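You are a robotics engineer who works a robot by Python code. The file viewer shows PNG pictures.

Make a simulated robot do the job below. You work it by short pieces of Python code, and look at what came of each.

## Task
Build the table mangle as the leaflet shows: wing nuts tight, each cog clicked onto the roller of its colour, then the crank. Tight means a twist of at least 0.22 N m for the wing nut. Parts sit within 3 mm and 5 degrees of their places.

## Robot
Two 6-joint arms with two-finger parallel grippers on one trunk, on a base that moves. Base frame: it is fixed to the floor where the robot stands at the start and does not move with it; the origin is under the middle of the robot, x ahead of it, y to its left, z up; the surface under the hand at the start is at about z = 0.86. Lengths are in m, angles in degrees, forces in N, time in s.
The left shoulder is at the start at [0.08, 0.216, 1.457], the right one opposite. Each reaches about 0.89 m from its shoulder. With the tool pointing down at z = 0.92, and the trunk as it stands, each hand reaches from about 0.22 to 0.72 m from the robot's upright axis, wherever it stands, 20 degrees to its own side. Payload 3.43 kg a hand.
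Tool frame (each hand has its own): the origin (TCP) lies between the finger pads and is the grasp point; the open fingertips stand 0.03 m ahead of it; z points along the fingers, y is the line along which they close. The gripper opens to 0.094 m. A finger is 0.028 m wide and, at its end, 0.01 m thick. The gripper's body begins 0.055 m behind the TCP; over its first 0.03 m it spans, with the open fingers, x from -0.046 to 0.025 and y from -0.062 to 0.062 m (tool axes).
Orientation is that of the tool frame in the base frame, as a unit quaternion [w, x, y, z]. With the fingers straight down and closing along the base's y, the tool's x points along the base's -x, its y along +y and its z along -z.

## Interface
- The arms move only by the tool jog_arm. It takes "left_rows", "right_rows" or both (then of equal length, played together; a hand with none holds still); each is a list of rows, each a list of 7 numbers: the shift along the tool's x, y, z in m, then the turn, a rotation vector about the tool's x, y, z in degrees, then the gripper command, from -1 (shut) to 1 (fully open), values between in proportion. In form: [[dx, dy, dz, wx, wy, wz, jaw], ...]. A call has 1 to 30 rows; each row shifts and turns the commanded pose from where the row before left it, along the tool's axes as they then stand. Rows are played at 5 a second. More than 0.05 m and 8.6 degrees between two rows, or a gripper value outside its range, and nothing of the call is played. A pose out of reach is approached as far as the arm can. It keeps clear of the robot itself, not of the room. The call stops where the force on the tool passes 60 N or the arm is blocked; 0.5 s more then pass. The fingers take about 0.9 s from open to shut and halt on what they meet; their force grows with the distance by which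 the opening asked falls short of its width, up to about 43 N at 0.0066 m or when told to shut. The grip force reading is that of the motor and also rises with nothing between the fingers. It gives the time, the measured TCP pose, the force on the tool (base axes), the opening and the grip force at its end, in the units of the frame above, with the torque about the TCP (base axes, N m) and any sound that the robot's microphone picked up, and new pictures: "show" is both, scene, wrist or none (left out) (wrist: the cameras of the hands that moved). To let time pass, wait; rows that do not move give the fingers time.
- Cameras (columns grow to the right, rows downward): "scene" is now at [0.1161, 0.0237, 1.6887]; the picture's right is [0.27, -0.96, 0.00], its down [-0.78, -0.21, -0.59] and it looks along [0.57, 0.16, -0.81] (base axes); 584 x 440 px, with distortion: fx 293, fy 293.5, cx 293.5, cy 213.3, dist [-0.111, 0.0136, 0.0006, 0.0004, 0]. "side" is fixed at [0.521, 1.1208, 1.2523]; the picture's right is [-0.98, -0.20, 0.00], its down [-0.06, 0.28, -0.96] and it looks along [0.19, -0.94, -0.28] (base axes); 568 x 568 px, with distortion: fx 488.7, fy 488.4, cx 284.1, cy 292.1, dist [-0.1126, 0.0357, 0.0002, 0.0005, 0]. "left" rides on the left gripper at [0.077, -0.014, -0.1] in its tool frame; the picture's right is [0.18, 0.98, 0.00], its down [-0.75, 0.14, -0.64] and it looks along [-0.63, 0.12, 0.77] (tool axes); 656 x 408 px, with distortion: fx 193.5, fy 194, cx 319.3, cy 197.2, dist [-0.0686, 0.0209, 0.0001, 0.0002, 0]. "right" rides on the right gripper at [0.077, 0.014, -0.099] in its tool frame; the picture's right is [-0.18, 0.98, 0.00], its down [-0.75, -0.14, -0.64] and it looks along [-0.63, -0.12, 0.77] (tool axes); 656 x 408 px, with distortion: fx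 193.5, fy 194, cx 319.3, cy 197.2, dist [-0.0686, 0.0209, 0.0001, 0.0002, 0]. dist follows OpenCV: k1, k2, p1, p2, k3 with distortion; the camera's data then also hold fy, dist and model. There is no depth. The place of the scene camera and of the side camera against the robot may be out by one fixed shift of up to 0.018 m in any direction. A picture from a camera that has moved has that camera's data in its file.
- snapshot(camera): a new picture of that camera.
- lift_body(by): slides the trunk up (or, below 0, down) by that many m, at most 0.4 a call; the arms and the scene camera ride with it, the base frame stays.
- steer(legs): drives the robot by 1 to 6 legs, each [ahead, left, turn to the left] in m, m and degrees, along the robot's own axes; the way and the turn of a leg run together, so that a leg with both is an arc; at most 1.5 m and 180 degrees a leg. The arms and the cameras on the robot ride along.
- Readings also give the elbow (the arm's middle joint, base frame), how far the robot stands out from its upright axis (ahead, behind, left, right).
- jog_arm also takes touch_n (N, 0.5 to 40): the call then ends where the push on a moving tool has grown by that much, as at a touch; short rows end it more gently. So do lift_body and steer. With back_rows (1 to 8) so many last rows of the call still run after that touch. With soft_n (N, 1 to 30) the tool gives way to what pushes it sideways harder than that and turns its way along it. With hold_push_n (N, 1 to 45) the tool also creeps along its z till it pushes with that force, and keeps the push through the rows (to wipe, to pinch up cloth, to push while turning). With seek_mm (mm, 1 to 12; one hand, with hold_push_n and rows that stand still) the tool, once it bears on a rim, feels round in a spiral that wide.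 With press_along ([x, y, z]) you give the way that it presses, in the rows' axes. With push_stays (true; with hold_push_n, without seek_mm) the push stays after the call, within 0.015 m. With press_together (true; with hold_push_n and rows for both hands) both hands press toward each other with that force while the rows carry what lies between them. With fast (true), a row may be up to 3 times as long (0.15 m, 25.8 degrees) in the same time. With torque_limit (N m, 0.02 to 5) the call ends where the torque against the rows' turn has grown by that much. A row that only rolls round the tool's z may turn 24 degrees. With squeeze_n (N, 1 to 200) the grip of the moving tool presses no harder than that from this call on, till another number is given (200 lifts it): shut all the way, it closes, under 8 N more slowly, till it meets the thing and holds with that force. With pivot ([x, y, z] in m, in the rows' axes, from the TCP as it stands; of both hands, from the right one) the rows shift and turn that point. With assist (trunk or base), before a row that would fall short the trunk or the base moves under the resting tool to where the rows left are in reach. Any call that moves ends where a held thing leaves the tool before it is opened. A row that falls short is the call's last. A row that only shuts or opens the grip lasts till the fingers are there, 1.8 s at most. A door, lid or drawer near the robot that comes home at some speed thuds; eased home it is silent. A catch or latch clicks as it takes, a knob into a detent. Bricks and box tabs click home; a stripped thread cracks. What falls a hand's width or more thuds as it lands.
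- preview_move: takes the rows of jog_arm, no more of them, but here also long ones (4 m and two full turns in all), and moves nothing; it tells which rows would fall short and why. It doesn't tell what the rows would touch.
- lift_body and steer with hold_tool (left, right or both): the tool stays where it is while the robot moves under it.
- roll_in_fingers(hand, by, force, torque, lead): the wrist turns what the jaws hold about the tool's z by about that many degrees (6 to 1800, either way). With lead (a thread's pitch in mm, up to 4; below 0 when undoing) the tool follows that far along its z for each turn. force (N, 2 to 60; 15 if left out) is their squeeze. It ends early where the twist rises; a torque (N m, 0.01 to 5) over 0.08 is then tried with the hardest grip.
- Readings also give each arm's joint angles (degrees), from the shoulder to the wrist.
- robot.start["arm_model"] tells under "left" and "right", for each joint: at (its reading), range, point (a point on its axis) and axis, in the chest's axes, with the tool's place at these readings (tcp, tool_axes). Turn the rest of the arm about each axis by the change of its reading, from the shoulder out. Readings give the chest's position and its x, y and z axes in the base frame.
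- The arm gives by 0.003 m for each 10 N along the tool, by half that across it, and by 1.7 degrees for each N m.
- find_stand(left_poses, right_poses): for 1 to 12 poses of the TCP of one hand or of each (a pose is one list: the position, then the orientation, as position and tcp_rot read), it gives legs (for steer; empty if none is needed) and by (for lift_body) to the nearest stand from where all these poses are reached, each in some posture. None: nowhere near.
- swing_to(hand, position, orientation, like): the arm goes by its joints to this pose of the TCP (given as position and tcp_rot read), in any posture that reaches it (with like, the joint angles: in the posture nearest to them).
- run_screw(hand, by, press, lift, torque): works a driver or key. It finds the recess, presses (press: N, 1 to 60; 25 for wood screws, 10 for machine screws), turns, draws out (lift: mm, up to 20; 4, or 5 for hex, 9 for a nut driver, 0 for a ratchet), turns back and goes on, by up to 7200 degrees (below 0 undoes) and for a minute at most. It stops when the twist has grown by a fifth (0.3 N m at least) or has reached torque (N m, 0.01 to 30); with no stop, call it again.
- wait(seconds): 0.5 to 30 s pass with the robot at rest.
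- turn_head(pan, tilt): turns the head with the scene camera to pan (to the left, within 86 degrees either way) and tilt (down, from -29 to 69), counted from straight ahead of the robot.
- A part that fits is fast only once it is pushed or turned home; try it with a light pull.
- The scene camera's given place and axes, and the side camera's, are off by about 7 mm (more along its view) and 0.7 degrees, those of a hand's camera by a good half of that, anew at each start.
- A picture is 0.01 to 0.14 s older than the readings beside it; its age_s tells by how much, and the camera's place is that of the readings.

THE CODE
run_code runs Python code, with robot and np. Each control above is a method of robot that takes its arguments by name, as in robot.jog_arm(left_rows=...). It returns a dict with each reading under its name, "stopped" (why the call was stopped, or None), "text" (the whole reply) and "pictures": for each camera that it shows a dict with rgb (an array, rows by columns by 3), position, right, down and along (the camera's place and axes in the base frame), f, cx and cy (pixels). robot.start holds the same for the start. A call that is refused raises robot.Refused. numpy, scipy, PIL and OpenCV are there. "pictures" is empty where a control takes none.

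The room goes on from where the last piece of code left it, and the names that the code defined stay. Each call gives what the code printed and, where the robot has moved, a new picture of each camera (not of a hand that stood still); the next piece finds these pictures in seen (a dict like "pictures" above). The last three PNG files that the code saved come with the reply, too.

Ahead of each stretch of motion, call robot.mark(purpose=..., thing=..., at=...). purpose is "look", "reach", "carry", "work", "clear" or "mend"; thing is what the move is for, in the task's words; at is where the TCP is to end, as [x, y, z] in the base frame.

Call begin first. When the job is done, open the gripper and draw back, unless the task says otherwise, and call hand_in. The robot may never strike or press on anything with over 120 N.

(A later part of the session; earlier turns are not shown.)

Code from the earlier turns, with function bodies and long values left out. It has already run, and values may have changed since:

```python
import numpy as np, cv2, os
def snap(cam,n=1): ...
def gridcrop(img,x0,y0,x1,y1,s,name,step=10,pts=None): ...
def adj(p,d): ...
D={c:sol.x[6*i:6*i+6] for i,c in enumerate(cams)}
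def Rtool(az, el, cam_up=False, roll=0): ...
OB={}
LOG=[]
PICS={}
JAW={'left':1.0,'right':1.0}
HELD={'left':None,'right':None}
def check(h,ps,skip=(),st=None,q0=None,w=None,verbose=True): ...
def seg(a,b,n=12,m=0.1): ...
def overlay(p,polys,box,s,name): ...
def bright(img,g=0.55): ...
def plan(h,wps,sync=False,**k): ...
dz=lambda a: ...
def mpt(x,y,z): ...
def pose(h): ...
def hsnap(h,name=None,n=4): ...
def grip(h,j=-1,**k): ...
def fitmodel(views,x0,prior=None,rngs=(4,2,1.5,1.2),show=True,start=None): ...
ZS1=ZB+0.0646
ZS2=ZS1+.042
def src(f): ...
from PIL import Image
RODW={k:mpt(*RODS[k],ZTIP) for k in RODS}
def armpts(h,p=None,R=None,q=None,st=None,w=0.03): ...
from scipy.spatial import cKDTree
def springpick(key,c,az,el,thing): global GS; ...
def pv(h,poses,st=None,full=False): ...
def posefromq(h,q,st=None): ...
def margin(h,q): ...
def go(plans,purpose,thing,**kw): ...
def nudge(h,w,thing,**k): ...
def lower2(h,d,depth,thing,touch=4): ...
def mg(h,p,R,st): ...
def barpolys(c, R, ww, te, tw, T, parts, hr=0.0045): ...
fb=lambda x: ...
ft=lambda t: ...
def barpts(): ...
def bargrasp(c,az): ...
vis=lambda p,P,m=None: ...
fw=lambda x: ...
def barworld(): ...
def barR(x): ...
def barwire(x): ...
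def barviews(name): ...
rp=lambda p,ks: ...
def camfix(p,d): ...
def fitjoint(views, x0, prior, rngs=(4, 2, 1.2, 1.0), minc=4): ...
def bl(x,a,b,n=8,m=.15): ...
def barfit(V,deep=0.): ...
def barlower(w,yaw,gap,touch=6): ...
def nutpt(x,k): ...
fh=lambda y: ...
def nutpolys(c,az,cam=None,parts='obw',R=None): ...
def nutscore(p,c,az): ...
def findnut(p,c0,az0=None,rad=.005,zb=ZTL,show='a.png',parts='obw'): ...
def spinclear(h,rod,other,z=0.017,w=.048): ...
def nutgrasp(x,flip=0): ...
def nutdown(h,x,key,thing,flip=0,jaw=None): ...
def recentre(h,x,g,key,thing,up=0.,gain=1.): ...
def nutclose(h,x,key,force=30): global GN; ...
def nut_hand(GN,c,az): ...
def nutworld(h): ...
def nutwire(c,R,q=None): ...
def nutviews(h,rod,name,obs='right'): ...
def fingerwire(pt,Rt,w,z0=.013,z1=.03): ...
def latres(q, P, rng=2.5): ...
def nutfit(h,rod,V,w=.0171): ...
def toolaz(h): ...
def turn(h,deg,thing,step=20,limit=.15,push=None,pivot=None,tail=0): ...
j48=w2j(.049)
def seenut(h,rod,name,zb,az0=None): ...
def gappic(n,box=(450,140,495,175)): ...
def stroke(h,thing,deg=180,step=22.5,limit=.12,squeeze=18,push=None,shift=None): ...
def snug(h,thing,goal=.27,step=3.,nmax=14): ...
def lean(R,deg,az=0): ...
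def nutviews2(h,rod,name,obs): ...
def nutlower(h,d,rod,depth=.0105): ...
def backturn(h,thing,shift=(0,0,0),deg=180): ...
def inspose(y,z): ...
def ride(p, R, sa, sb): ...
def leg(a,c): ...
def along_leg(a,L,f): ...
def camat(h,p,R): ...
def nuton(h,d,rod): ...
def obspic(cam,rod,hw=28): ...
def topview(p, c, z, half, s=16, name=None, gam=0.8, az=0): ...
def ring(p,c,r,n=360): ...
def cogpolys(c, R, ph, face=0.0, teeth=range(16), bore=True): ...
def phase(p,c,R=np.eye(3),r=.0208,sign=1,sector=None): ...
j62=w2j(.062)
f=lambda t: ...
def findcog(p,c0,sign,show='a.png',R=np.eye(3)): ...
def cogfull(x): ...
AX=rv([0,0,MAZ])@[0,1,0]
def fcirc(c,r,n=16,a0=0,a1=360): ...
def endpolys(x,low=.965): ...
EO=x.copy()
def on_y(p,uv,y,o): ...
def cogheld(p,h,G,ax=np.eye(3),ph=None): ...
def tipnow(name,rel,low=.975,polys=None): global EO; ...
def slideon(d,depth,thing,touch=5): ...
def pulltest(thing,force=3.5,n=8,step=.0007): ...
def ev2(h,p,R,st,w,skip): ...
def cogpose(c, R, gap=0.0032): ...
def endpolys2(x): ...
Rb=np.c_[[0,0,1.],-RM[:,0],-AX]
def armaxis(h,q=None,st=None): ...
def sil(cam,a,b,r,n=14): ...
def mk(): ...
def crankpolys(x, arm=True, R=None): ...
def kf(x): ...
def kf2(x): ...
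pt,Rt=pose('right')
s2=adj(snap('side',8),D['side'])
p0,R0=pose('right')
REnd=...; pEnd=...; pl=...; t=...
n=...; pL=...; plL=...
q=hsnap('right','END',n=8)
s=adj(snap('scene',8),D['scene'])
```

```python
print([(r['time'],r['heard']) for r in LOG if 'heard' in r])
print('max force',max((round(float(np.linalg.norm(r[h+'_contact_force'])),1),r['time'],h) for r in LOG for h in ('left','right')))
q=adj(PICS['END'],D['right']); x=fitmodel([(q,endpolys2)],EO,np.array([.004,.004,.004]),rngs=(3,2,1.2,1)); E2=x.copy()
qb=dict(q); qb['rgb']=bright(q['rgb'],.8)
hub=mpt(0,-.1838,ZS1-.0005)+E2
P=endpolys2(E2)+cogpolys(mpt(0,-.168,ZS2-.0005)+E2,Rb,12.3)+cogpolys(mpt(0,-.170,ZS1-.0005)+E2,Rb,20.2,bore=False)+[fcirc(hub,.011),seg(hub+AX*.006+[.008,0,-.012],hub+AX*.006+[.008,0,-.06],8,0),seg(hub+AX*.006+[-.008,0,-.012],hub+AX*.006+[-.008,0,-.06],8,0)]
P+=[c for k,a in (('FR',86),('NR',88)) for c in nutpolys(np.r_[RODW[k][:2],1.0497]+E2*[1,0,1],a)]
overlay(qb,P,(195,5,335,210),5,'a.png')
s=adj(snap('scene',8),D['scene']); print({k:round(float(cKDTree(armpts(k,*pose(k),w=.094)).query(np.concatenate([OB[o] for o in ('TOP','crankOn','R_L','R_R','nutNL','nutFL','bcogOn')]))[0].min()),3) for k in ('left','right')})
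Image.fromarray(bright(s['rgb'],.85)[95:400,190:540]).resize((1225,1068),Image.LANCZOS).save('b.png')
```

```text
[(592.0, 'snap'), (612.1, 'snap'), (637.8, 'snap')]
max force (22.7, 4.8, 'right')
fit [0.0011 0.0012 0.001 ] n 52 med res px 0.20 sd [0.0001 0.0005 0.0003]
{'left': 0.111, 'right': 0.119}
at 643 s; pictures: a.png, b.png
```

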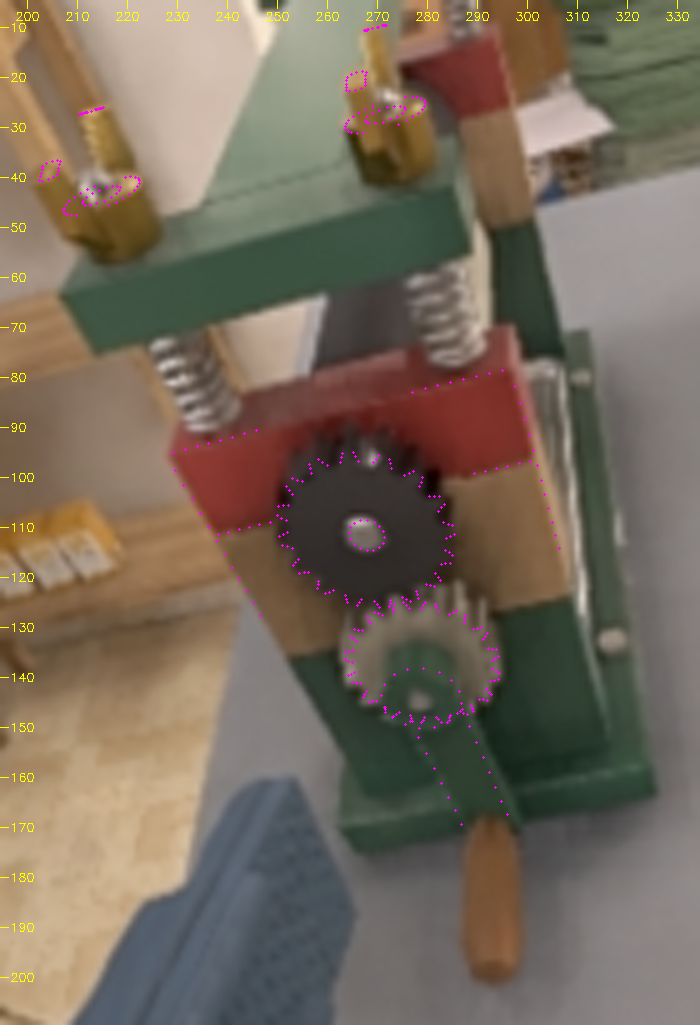

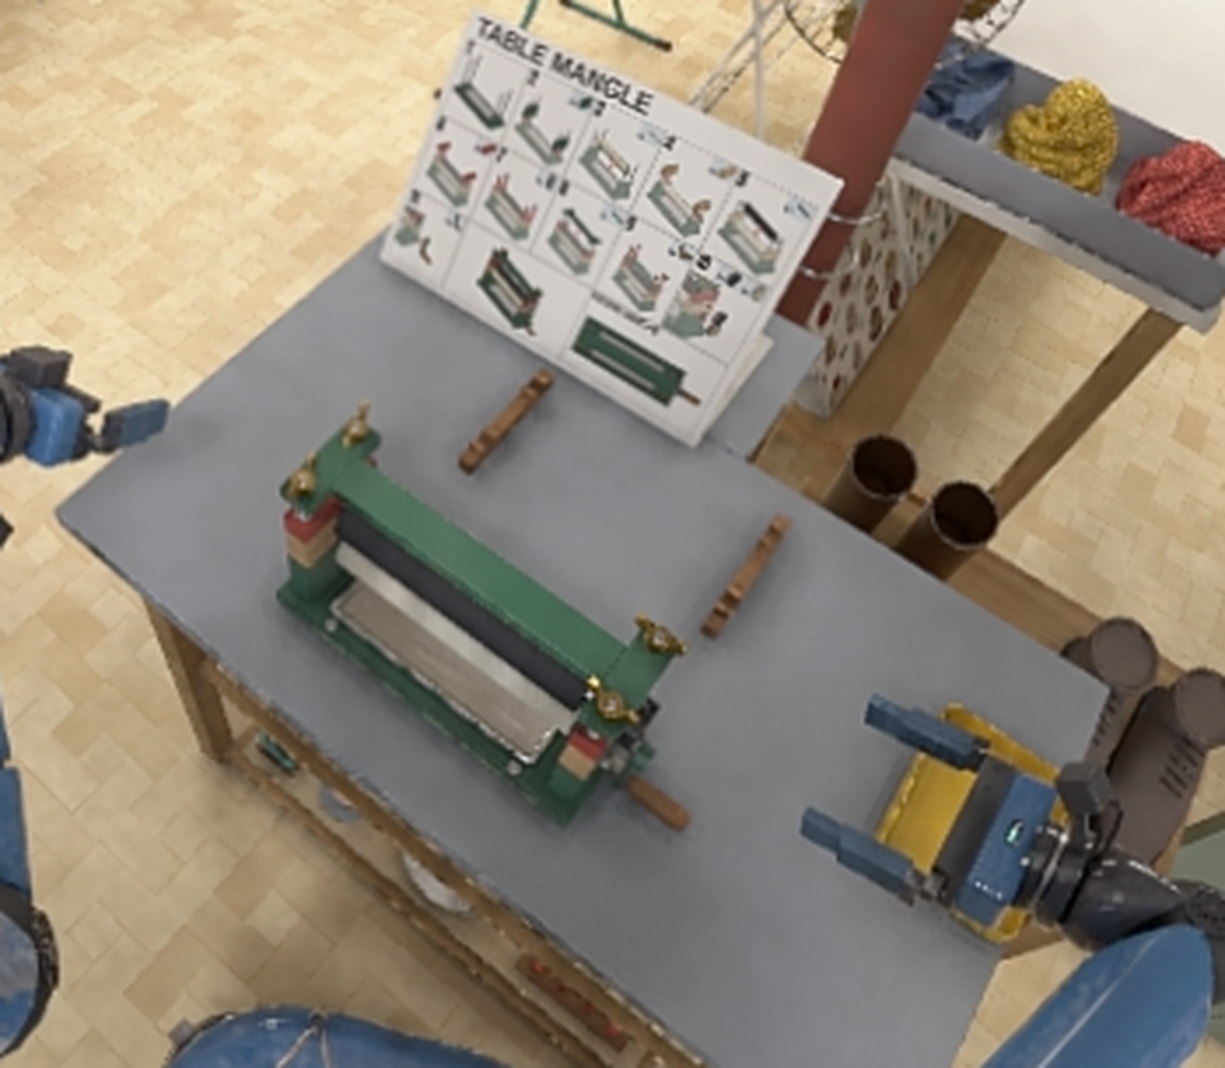

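Request:
hand_in()

```text
Handed in.
```

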